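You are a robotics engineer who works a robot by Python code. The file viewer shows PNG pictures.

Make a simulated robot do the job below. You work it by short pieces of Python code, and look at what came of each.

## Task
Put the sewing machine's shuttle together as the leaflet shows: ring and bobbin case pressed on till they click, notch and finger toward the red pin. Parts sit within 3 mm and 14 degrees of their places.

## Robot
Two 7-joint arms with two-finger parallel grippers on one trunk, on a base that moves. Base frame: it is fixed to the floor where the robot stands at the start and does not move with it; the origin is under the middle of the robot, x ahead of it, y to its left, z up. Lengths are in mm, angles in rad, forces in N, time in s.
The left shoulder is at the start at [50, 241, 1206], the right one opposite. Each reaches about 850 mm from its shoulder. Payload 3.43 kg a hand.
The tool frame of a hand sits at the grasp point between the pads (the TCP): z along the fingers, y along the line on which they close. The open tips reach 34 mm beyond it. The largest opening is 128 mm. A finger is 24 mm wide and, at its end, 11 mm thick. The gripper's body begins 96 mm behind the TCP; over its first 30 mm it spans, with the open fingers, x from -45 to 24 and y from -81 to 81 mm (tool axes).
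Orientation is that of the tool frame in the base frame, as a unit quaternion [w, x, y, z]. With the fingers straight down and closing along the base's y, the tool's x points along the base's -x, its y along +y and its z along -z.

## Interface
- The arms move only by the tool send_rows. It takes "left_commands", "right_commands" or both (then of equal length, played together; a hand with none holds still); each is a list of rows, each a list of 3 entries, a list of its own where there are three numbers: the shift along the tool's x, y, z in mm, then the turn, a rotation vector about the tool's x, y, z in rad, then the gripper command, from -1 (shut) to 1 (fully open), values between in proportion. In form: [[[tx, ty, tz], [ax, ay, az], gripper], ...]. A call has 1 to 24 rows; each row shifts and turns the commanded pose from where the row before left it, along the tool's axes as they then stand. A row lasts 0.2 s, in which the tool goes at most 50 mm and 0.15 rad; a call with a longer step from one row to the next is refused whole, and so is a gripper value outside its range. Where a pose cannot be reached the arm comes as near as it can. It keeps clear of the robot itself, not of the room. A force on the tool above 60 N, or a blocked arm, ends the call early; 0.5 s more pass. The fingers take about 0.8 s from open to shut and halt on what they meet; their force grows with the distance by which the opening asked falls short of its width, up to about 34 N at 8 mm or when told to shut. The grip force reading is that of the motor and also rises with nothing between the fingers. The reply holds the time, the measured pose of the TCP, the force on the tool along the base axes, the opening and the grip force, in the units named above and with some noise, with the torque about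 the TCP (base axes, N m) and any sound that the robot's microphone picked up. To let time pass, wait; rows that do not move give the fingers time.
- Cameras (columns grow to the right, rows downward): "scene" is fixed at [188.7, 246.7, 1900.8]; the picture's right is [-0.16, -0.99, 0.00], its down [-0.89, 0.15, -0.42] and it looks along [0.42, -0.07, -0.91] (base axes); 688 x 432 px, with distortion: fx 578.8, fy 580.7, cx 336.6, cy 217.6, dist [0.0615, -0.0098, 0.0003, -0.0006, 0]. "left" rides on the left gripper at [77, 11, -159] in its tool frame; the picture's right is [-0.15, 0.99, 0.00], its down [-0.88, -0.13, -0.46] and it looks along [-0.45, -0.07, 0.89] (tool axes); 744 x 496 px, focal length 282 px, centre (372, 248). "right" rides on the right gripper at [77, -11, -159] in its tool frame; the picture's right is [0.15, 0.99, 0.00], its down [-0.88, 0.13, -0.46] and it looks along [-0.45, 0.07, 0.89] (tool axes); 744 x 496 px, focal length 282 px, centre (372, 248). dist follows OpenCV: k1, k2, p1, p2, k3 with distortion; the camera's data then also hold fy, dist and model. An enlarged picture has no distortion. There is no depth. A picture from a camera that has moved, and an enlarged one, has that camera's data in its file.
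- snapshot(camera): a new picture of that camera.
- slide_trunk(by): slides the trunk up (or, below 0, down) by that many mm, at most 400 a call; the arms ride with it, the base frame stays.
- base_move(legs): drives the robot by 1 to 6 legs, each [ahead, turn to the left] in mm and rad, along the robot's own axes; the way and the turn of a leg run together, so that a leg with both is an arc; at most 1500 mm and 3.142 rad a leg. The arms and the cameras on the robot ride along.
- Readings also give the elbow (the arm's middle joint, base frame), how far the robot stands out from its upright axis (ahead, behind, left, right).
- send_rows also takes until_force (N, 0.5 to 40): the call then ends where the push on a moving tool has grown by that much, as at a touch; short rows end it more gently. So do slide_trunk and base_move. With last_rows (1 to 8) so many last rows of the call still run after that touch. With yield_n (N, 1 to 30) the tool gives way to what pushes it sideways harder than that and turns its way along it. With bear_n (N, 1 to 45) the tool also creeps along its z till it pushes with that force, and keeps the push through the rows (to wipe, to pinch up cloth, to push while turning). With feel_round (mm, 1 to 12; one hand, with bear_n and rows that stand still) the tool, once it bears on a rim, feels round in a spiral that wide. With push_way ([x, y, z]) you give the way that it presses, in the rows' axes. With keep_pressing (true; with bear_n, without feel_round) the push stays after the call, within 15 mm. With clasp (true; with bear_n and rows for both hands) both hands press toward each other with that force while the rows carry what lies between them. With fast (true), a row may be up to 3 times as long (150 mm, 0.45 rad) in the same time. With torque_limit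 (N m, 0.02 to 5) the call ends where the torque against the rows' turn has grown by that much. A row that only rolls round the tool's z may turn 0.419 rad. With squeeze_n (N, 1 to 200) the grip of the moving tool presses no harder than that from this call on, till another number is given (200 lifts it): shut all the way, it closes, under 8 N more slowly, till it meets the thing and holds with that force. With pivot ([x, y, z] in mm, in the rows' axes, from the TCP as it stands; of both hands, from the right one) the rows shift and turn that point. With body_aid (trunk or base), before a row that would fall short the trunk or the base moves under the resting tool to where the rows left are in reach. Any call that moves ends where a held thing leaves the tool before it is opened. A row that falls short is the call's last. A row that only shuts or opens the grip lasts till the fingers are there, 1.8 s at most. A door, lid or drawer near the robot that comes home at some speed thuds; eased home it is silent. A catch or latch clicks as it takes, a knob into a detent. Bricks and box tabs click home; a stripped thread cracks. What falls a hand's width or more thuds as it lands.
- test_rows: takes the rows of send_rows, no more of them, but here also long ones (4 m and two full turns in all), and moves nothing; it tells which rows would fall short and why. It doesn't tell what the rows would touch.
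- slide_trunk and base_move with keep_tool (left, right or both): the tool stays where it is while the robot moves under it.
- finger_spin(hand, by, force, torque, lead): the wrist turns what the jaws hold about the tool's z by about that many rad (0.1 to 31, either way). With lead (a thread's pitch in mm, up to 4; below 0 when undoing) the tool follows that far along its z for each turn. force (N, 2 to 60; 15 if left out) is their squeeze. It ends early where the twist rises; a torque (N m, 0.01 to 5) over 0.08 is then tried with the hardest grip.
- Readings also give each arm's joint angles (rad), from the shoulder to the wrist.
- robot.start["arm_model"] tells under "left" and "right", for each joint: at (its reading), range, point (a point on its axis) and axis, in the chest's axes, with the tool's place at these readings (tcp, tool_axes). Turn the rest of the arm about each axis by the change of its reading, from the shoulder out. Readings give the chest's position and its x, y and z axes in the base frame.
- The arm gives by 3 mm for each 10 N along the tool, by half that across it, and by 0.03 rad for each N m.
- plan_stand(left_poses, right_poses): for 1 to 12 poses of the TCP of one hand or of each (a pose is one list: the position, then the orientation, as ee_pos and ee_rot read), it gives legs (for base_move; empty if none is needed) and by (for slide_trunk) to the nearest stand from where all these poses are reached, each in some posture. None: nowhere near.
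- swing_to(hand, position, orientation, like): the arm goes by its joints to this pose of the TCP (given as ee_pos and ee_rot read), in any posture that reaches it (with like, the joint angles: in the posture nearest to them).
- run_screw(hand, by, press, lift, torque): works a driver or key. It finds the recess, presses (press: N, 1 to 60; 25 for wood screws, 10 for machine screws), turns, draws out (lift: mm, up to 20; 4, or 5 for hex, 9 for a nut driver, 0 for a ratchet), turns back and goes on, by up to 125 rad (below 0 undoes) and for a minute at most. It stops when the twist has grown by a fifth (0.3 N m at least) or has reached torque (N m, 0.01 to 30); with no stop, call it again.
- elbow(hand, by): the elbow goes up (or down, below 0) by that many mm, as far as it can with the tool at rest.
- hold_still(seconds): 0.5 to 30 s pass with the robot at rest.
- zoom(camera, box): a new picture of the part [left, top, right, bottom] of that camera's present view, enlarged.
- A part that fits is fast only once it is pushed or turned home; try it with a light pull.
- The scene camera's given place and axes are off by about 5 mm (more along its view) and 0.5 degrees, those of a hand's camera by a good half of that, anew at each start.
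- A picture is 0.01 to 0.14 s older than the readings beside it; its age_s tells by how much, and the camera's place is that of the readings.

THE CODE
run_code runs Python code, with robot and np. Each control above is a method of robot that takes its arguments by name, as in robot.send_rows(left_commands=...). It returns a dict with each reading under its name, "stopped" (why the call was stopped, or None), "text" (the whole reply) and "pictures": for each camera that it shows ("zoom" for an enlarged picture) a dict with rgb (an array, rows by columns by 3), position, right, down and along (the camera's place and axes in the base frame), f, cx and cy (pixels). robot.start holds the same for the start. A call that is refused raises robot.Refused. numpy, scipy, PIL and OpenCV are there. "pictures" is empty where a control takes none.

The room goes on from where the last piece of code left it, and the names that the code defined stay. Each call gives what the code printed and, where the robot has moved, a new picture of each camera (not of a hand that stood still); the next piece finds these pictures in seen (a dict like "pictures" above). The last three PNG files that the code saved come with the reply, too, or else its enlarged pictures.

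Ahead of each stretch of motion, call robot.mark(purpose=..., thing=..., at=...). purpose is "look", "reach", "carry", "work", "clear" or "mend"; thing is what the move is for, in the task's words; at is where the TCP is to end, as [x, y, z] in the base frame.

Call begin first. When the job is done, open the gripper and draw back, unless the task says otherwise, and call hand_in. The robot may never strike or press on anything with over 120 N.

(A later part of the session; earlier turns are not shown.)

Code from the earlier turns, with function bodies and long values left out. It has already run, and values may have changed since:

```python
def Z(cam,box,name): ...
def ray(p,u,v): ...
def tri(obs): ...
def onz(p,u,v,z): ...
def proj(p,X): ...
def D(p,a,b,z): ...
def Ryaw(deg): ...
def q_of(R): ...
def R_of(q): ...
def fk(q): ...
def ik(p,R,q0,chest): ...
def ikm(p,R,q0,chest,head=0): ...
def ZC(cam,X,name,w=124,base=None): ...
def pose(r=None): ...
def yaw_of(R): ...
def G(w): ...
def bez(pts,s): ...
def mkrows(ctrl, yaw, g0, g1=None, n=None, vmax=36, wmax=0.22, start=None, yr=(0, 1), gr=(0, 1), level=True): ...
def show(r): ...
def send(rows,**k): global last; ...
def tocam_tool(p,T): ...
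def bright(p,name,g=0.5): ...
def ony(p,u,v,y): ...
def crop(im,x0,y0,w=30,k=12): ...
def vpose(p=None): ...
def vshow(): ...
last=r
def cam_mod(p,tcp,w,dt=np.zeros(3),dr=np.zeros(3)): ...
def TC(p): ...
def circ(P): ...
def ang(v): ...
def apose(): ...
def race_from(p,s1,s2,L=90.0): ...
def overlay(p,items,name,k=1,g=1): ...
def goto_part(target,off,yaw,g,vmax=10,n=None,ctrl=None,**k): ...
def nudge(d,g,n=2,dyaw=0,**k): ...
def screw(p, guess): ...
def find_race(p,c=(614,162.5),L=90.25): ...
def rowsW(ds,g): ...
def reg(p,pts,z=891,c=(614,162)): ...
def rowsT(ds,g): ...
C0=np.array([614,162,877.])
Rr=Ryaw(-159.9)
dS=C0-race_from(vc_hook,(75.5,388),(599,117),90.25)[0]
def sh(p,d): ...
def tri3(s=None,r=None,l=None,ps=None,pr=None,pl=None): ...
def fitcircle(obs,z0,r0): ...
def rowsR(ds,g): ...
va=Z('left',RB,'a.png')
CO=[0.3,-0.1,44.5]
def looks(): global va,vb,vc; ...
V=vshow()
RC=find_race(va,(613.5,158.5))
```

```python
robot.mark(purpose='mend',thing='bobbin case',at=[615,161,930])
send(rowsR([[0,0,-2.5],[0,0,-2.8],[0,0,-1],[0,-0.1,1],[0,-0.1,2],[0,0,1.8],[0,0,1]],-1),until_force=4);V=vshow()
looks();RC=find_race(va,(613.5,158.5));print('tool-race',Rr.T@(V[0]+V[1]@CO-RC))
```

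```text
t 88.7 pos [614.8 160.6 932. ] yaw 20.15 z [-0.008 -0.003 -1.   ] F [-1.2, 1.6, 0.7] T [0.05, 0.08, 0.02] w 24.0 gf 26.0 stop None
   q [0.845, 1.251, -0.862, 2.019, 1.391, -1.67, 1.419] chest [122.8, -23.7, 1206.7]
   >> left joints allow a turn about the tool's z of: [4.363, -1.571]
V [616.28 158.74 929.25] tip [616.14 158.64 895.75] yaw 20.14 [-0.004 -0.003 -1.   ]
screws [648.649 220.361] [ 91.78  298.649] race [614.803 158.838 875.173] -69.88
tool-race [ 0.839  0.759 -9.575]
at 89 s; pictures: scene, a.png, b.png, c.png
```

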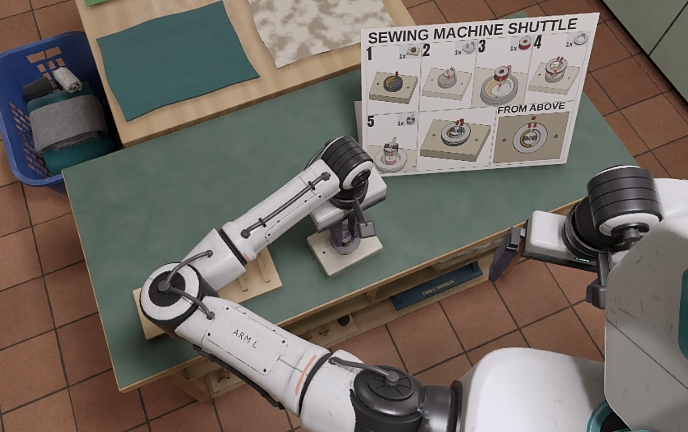

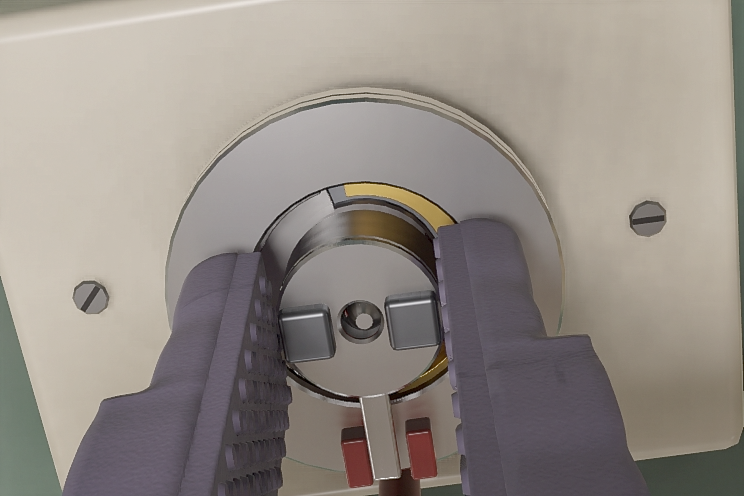

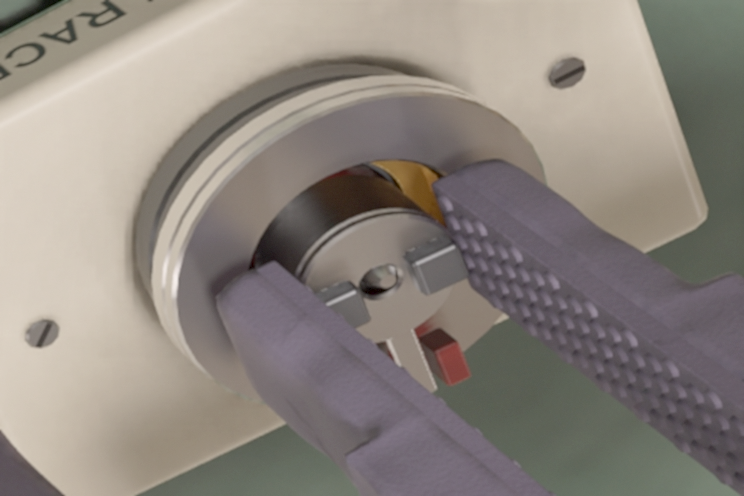

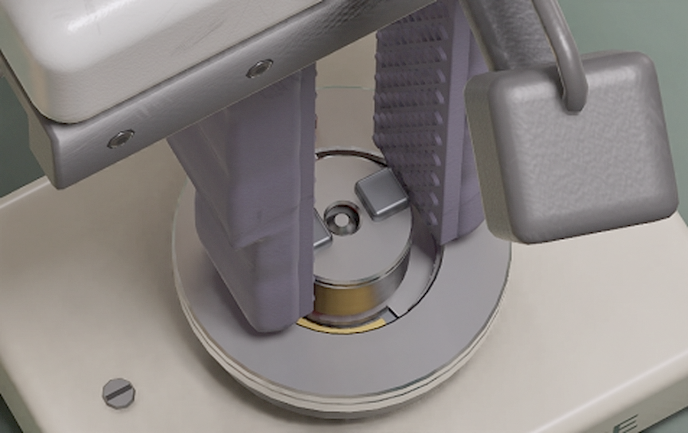

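```python
robot.mark(purpose='work',thing='bobbin case',at=[615,161,930])
send(rowsR([[-0.2,-0.2,0.5],[-0.2,-0.15,0.7]]+[[0,0,0.8]]*4+[[0,0,1.1]]*9,-1),until_force=20);V=vshow()
looks();RC=find_race(va,(613.5,158.5));print('tool-race',Rr.T@(V[0]+V[1]@CO-RC))
```

```text
t 92.2 pos [613.1 160.3 929.3] yaw 20.28 z [-0.001 -0.008 -1.   ] F [-0.2, 0.0, 2.2] T [-0.02, -0.03, 0.03] w 24.0 gf 25.9 stop stopped in row 15 (left hand): the force on the tool changed by as much as was asked; the commanded pose now lies on the row's line, as far along as the tool got
   q [0.833, 1.262, -0.857, 2.026, 1.389, -1.653, 1.421] chest [122.6, -23.8, 1206.5]
   >> left joints allow a turn about the tool's z of: [4.363, -1.571]
   >> heard: snap
   >> stopped in row 15 (left hand): the force on the tool changed by as much as was asked; the commanded pose now lies on the row's line, as far along as the tool got
V [614.11 158.57 931.07] tip [614.12 158.23 897.58] yaw 20.33 [ 0.   -0.01 -1.  ]
screws [649.527 226.217] [ 89.168 303.546] race [613.174 158.156 878.769] -69.65
tool-race [ 0.576  0.461 -7.809]
at 92 s; pictures: scene, a.png, b.png, c.png
```

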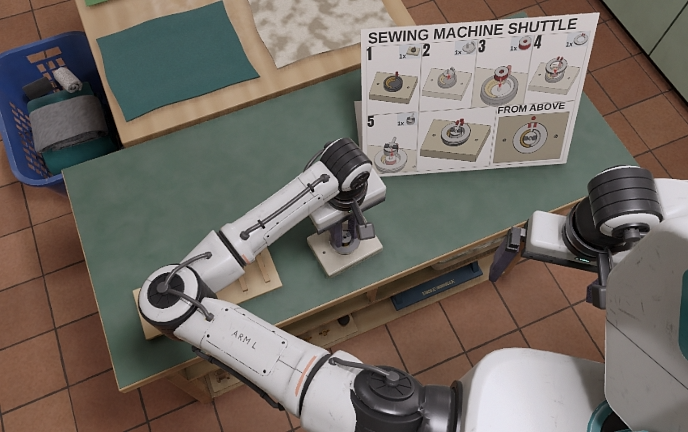

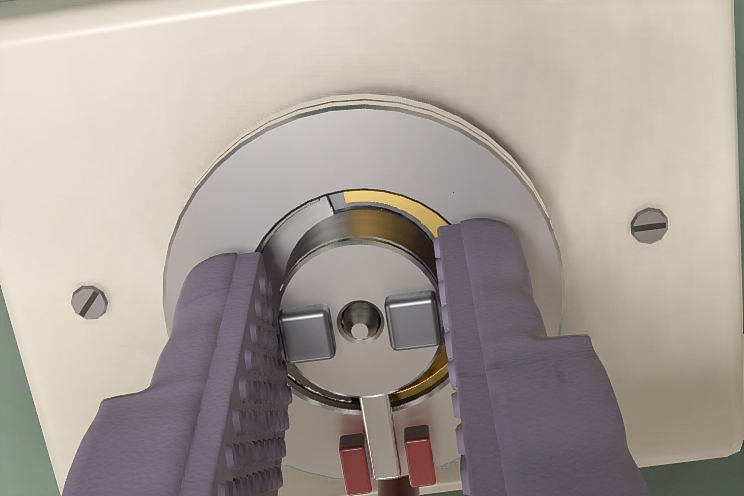

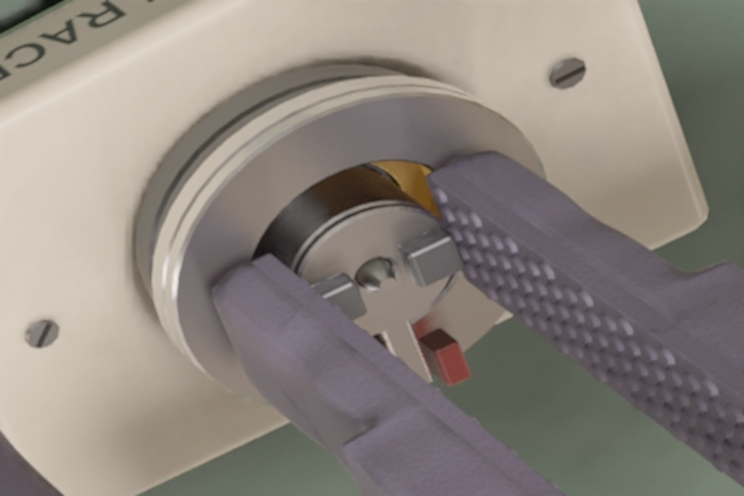

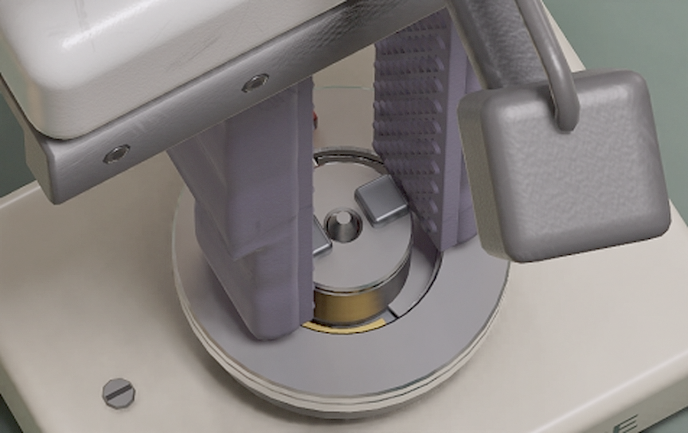

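```python
send(rowsW([[0,0,0.6],[0,0,0.5],[0,0,0],[0,0,0],[0,0,0]],-1));V=vshow()
looks();RC=find_race(va,(613.5,158.5));print('tool-race',Rr.T@(V[0]+V[1]@CO-RC))
```

```text
t 93.2 pos [612.7 160.  929.4] yaw 20.15 z [-0.002 -0.    -1.   ] F [0.6, -0.8, 2.7] T [-0.09, -0.04, 0.01] w 24.0 gf 25.7 stop None
   q [0.838, 1.253, -0.86, 2.025, 1.386, -1.667, 1.426] chest [122.8, -23.8, 1206.6]
   >> left_mean force: [0.73, -0.09, 2.67]
   >> right_mean force: [-0.42, -0.4, -0.04]
   >> left joints allow a turn about the tool's z of: [4.363, -1.571]
V [616.07 158.3  929.83] tip [616.01 158.25 896.33] yaw 20.31 [-0.002 -0.002 -1.   ]
screws [647.674 229.541] [ 87.414 306.634] race [615.545 158.223 877.621] -69.88
tool-race [ 0.117  0.246 -7.707]
at 93 s; pictures: scene, a.png, b.png, c.png
```

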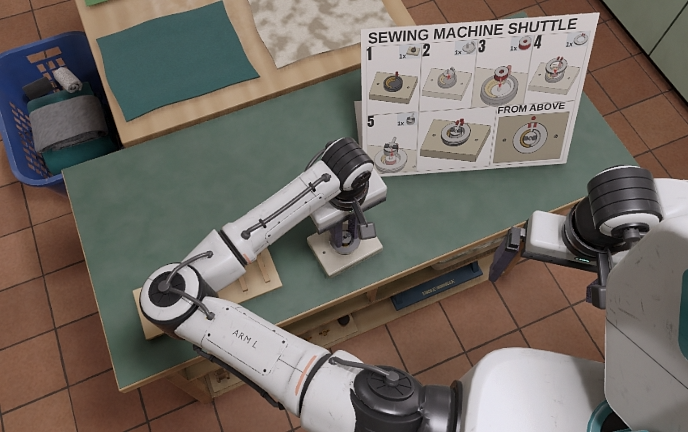

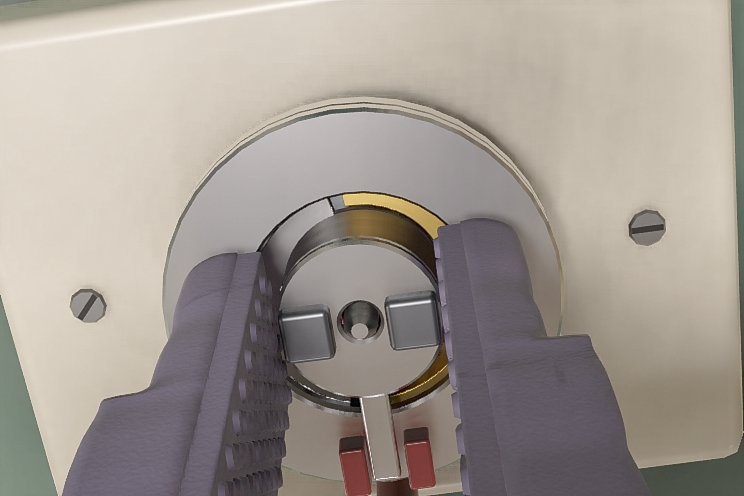

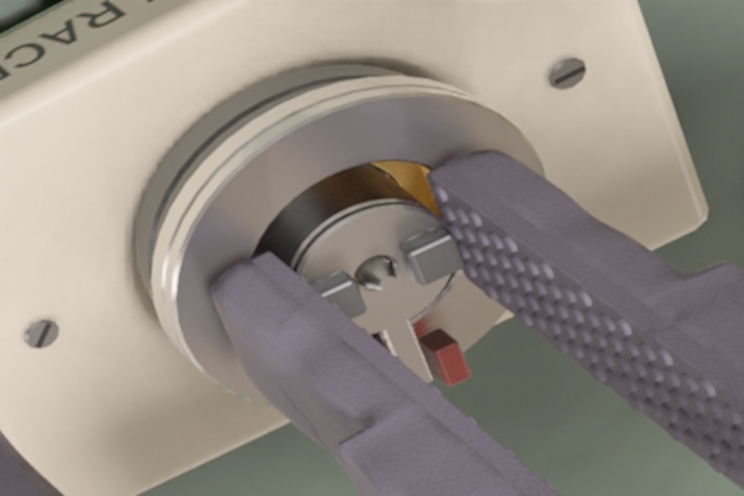

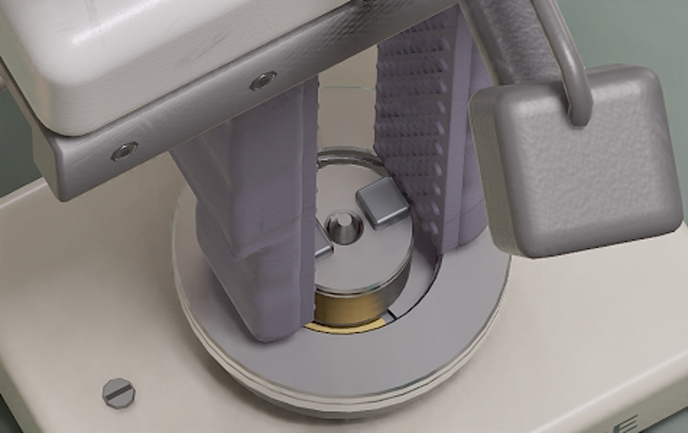

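```python
for d in (0.9,0.5,0.4,0.4):
    send(rowsW([[0,0,d],[0,0,0],[0,0,0],[0,0,0]],-1))
    if last['left_mean force'][2]<-0.6 or 'heard' in last['text']: break
V=vshow()
looks();RC=find_race(va,(613.5,158.5));print('tool-race',Rr.T@(V[0]+V[1]@CO-RC))
```

```text
t 94.1 pos [613.9 160.  930.3] yaw 20.15 z [-0.008 -0.003 -1.   ] F [0.4, 0.3, -0.6] T [0.01, -0.02, 0.0] w 24.0 gf 25.5 stop None
   q [0.84, 1.251, -0.86, 2.025, 1.389, -1.67, 1.426] chest [123.0, -23.7, 1206.6]
   >> left_mean force: [0.57, -0.36, 0.43]
   >> right_mean force: [-0.25, 0.1, 0.14]
   >> left joints allow a turn about the tool's z of: [4.363, -1.571]
t 95.0 pos [613.9 160.  930.3] yaw 20.15 z [-0.008 -0.003 -1.   ] F [0.1, -1.0, -0.5] T [-0.03, -0.02, 0.02] w 24.0 gf 25.8 stop None
   q [0.84, 1.251, -0.86, 2.025, 1.389, -1.67, 1.426] chest [123.0, -23.7, 1206.6]
   >> left_mean force: [-0.17, -0.11, -0.06]
   >> right_mean force: [-0.19, -0.16, -0.02]
   >> left joints allow a turn about the tool's z of: [4.363, -1.571]
t 95.9 pos [614.  160.  930.4] yaw 20.15 z [-0.008 -0.001 -1.   ] F [0.1, -1.1, -2.6] T [-0.01, -0.01, 0.05] w 24.0 gf 26.0 stop None
   q [0.84, 1.251, -0.86, 2.025, 1.389, -1.672, 1.426] chest [123.1, -23.7, 1206.6]
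   >> left_mean force: [-0.02, -0.43, -2.47]
   >> right_mean force: [0.11, 0.03, 0.05]
   >> left joints allow a turn about the tool's z of: [4.363, -1.571]
V [614.05 159.08 929.8 ] tip [613.83 159.1  896.3 ] yaw 20.18 [-0.007  0.001 -1.   ]
screws [645.292 231.663] [ 87.229 309.532] race [613.953 159.083 876.965] -69.96
tool-race [-0.479  0.008 -8.335]
at 96 s; pictures: scene, a.png, b.png, c.png
```

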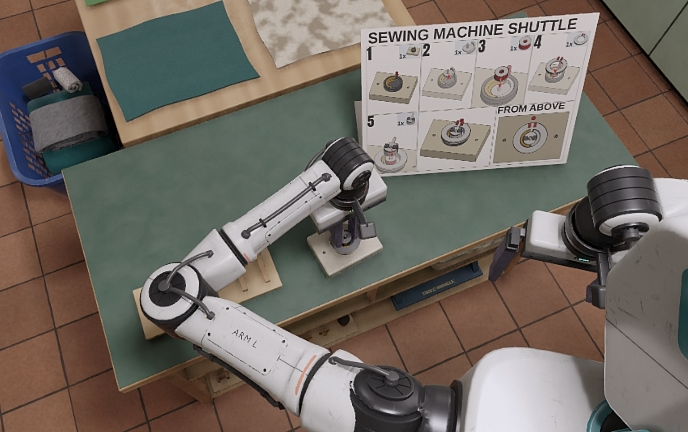

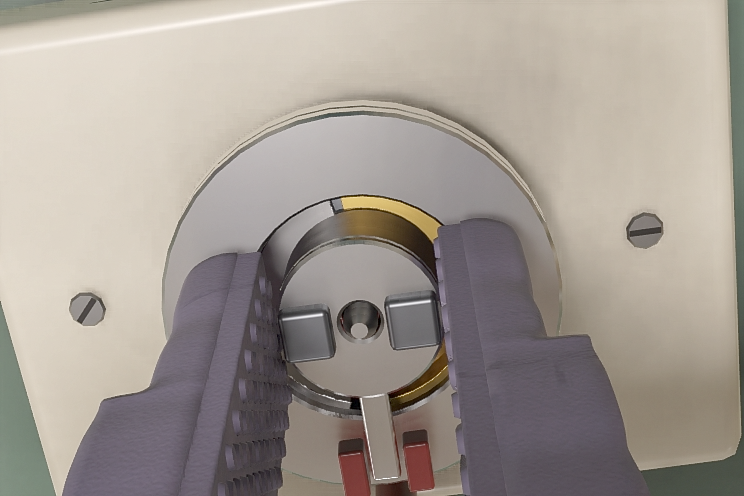

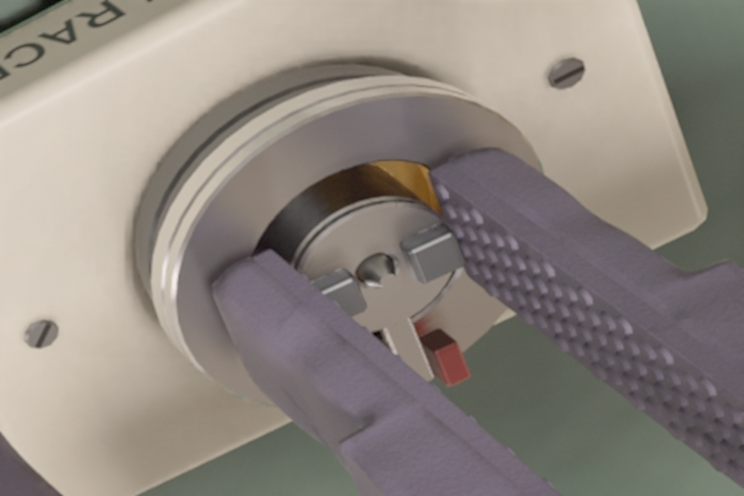

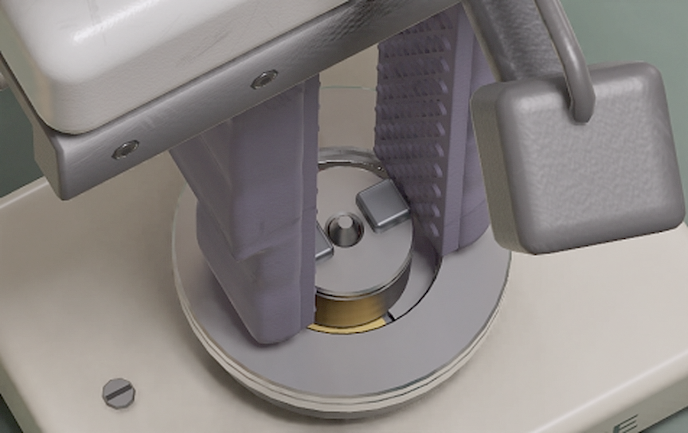

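```python
robot.mark(purpose='clear',thing='bobbin case',at=[560,290,1040])
send([[[0,0,0.6],[0,0,0],-1],[[0,0,0],[0,0,0],G(40)]])
A=apose()
send(mkrows([A[0]+[0,0,90],[560,290,1040]],None,G(40),1,start=A,gr=(0.2,1),vmax=30))
vb=ZC('right',[615,159,897],'b.png',80);bright(vb,'b.png',.7)
vc=Z('scene',[313,216,377,256],'c.png');bright(vc,'c.png',.7)
va=ZC('left',[614,160,895],'a.png',100)
```

```text
t 96.8 pos [613.1 158.6 930.1] yaw 20.15 z [-0.008 -0.001 -1.   ] F [-0.1, -0.2, 0.0] T [0.0, 0.01, 0.0] w 39.8 gf 0.1 stop None
   q [0.841, 1.248, -0.86, 2.025, 1.388, -1.674, 1.428] chest [123.0, -23.8, 1206.7]
   >> left joints allow a turn about the tool's z of: [4.363, -1.571]
t 99.3 pos [ 558.7  294.2 1039.8] yaw 20.15 z [ 0.003 -0.004 -1.   ] F [-0.1, 0.1, -0.2] T [0.02, -0.01, -0.01] w 128.0 gf 0.0 stop None
   q [0.918, 1.887, -0.805, 2.145, 1.805, -1.576, 1.073] chest [123.1, -23.7, 1206.6]
   >> left joints allow a turn about the tool's z of: [4.014, -1.92]
at 99 s; pictures: scene, left, b.png, c.png, a.png
```

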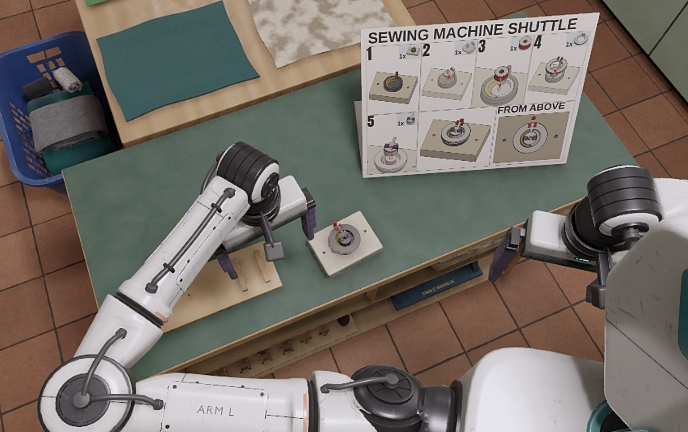

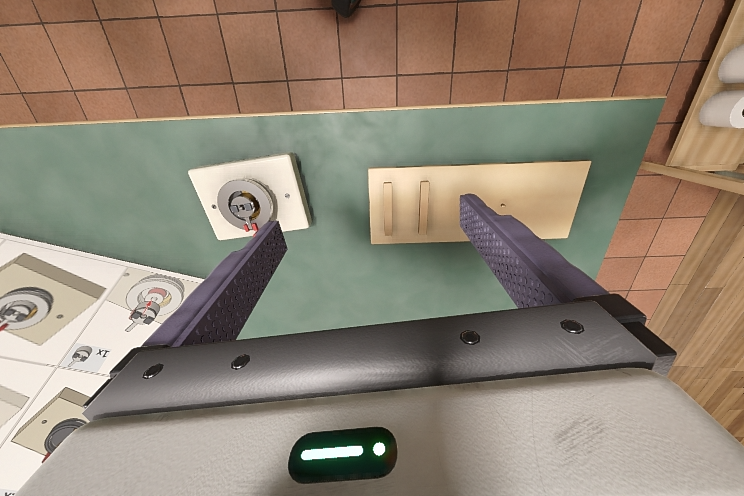

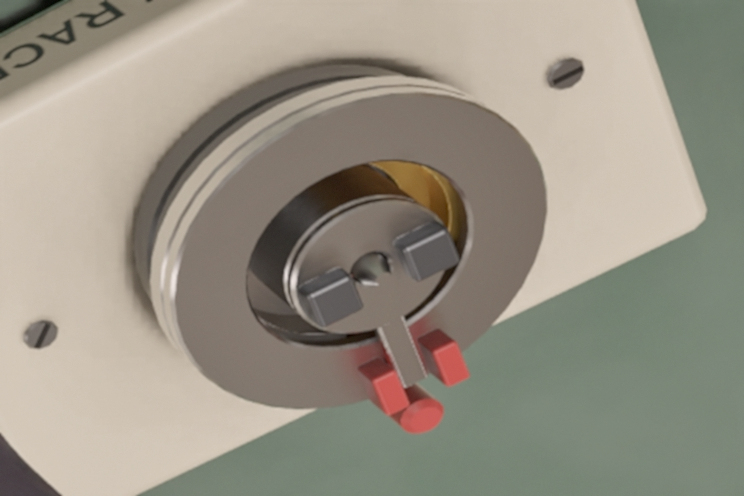

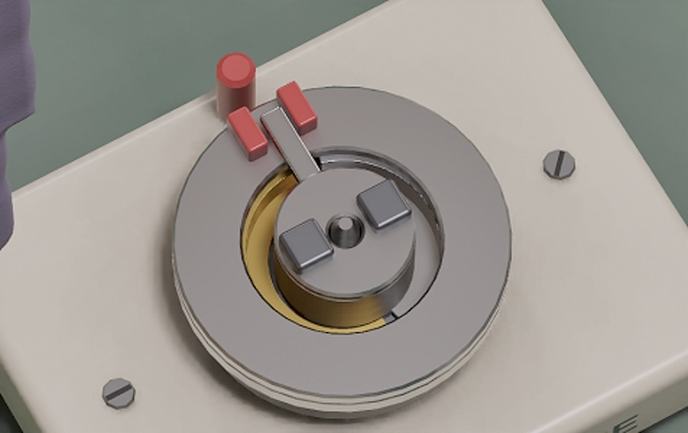

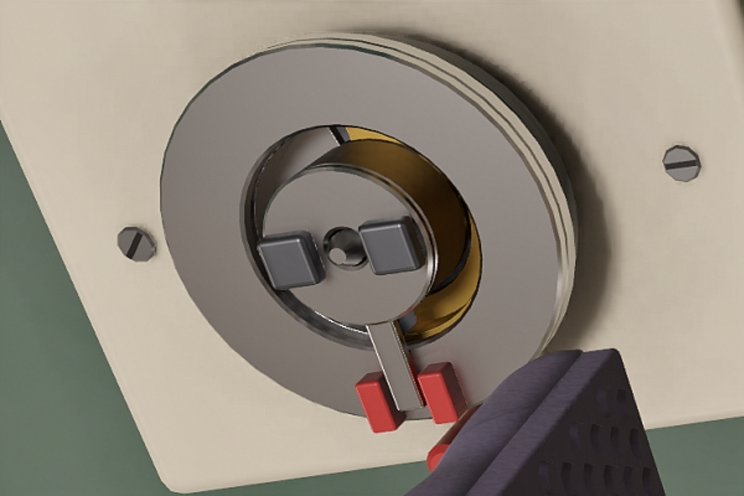

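```python
dR=C0-find_race(vb,(617.5,158.7));RC=race_from(va,(682,163.5),(136.5,244),90.25)[0]
ct=tri3((345,231),(371,268),(345,247));fe=tri3((269,113),(415,382),(409,407))
l1=tri3((247,129),(451,362),(439,396));l2=tri3((297,104),(391,391),(376,406))
print('case',ct,'finger',fe,'angle',ang(fe[0]-ct[0]))
print('lugs',l1,l2,'angle',ang((l1[0]+l2[0])/2))
print('ring',fitcircle([(sh(vc,dS),[(239,240),(342,146),(445,240),(342,334)]),(sh(vb,dR),[(246,280),(394,160),(475,230),(327,348)])],895,18))
q=sh(va,C0-RC)
print('hook end',ang(Rr.T@(onz(q,333,135,890.5)-C0)-ct[0]),'nominal 165.5; driver end',ang(Rr.T@(onz(q,347,132,890.5)-C0)))
print('block shift',race_from(vc,(118.5,393.5),(559,164.5),90.25)[0]+dS-C0)
```

```text
screws [564.576  72.622] [ 39.842 334.56 ] race [619.377 159.732 874.962] -69.77
case (array([ -0.58,   0.43, -22.1 ]), [0.1, 0.1, 0.1]) finger (array([ 26.19,   0.32, -21.1 ]), [0.3, 0.3, 0.1]) angle -0.2354314633934333
lugs (array([ 24.7 ,  -5.23, -22.1 ]), [0.2, 0.0, 0.2]) (array([ 24.76,   4.8 , -22.3 ]), [0.1, 0.0, 0.0]) angle -0.49811088748076
ring (array([ -0.22,  -0.13, -17.96]), np.float64(17.94), np.float64(0.33))
hook end 179.44358802963774 nominal 165.5; driver end -173.85869799860296
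block shift [-0.117  0.018  0.214]
at 99 s; pictures: none, as the robot has not moved
```

```python
X=RC+Rr@np.array([-16,2,-9.])
g1=ZC('left',X,'a.png',36);bright(g1,'a.png',.55)
g2=Z('scene',[339,238,359,251],'b.png');bright(g2,'b.png',.55)
for z in (884.5,886.5,890.5):
    a_=Rr.T@(onz(q,338,137,z)-C0);b_=Rr.T@(onz(q,349,134,z)-C0);print(z,a_,round(ang(a_-ct[0]),1),b_,round(ang(b_),1))
```

```text
884.5 [-13.637   3.032  -7.5  ] 168.7 [-13.839   1.203  -7.5  ] 175.0
886.5 [-14.071   2.002  -9.5  ] 173.4 [-14.271   0.184  -9.5  ] 179.3
890.5 [-14.937  -0.058 -13.5  ] -178.1 [-15.135  -1.852 -13.5  ] -173.0
at 99 s; pictures: a.png, b.png
```

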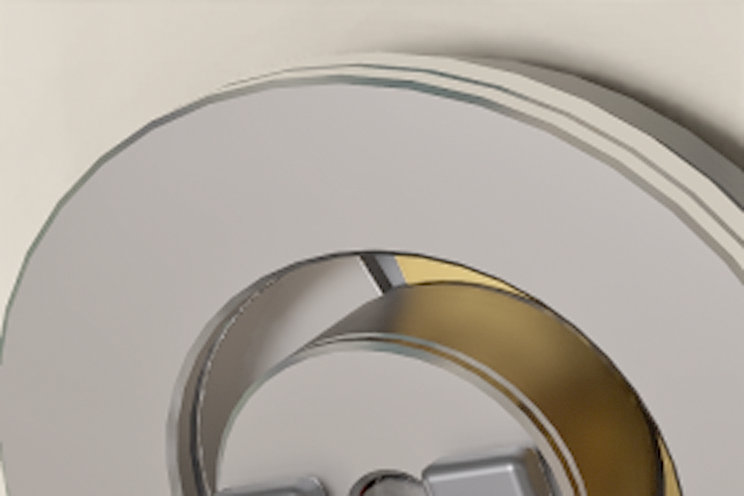

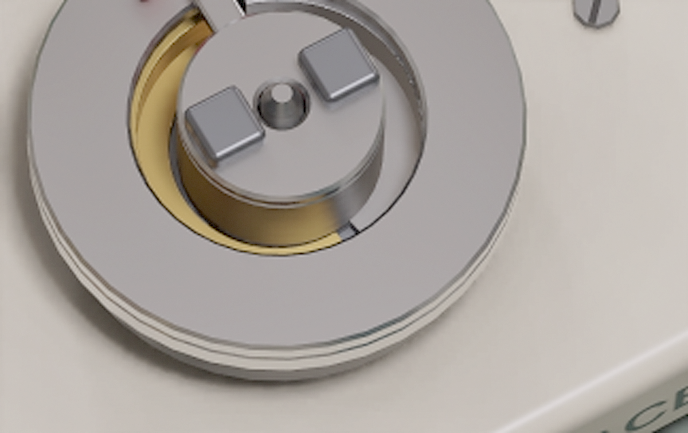

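Request:
hand_in()

```text
Handed in.
```

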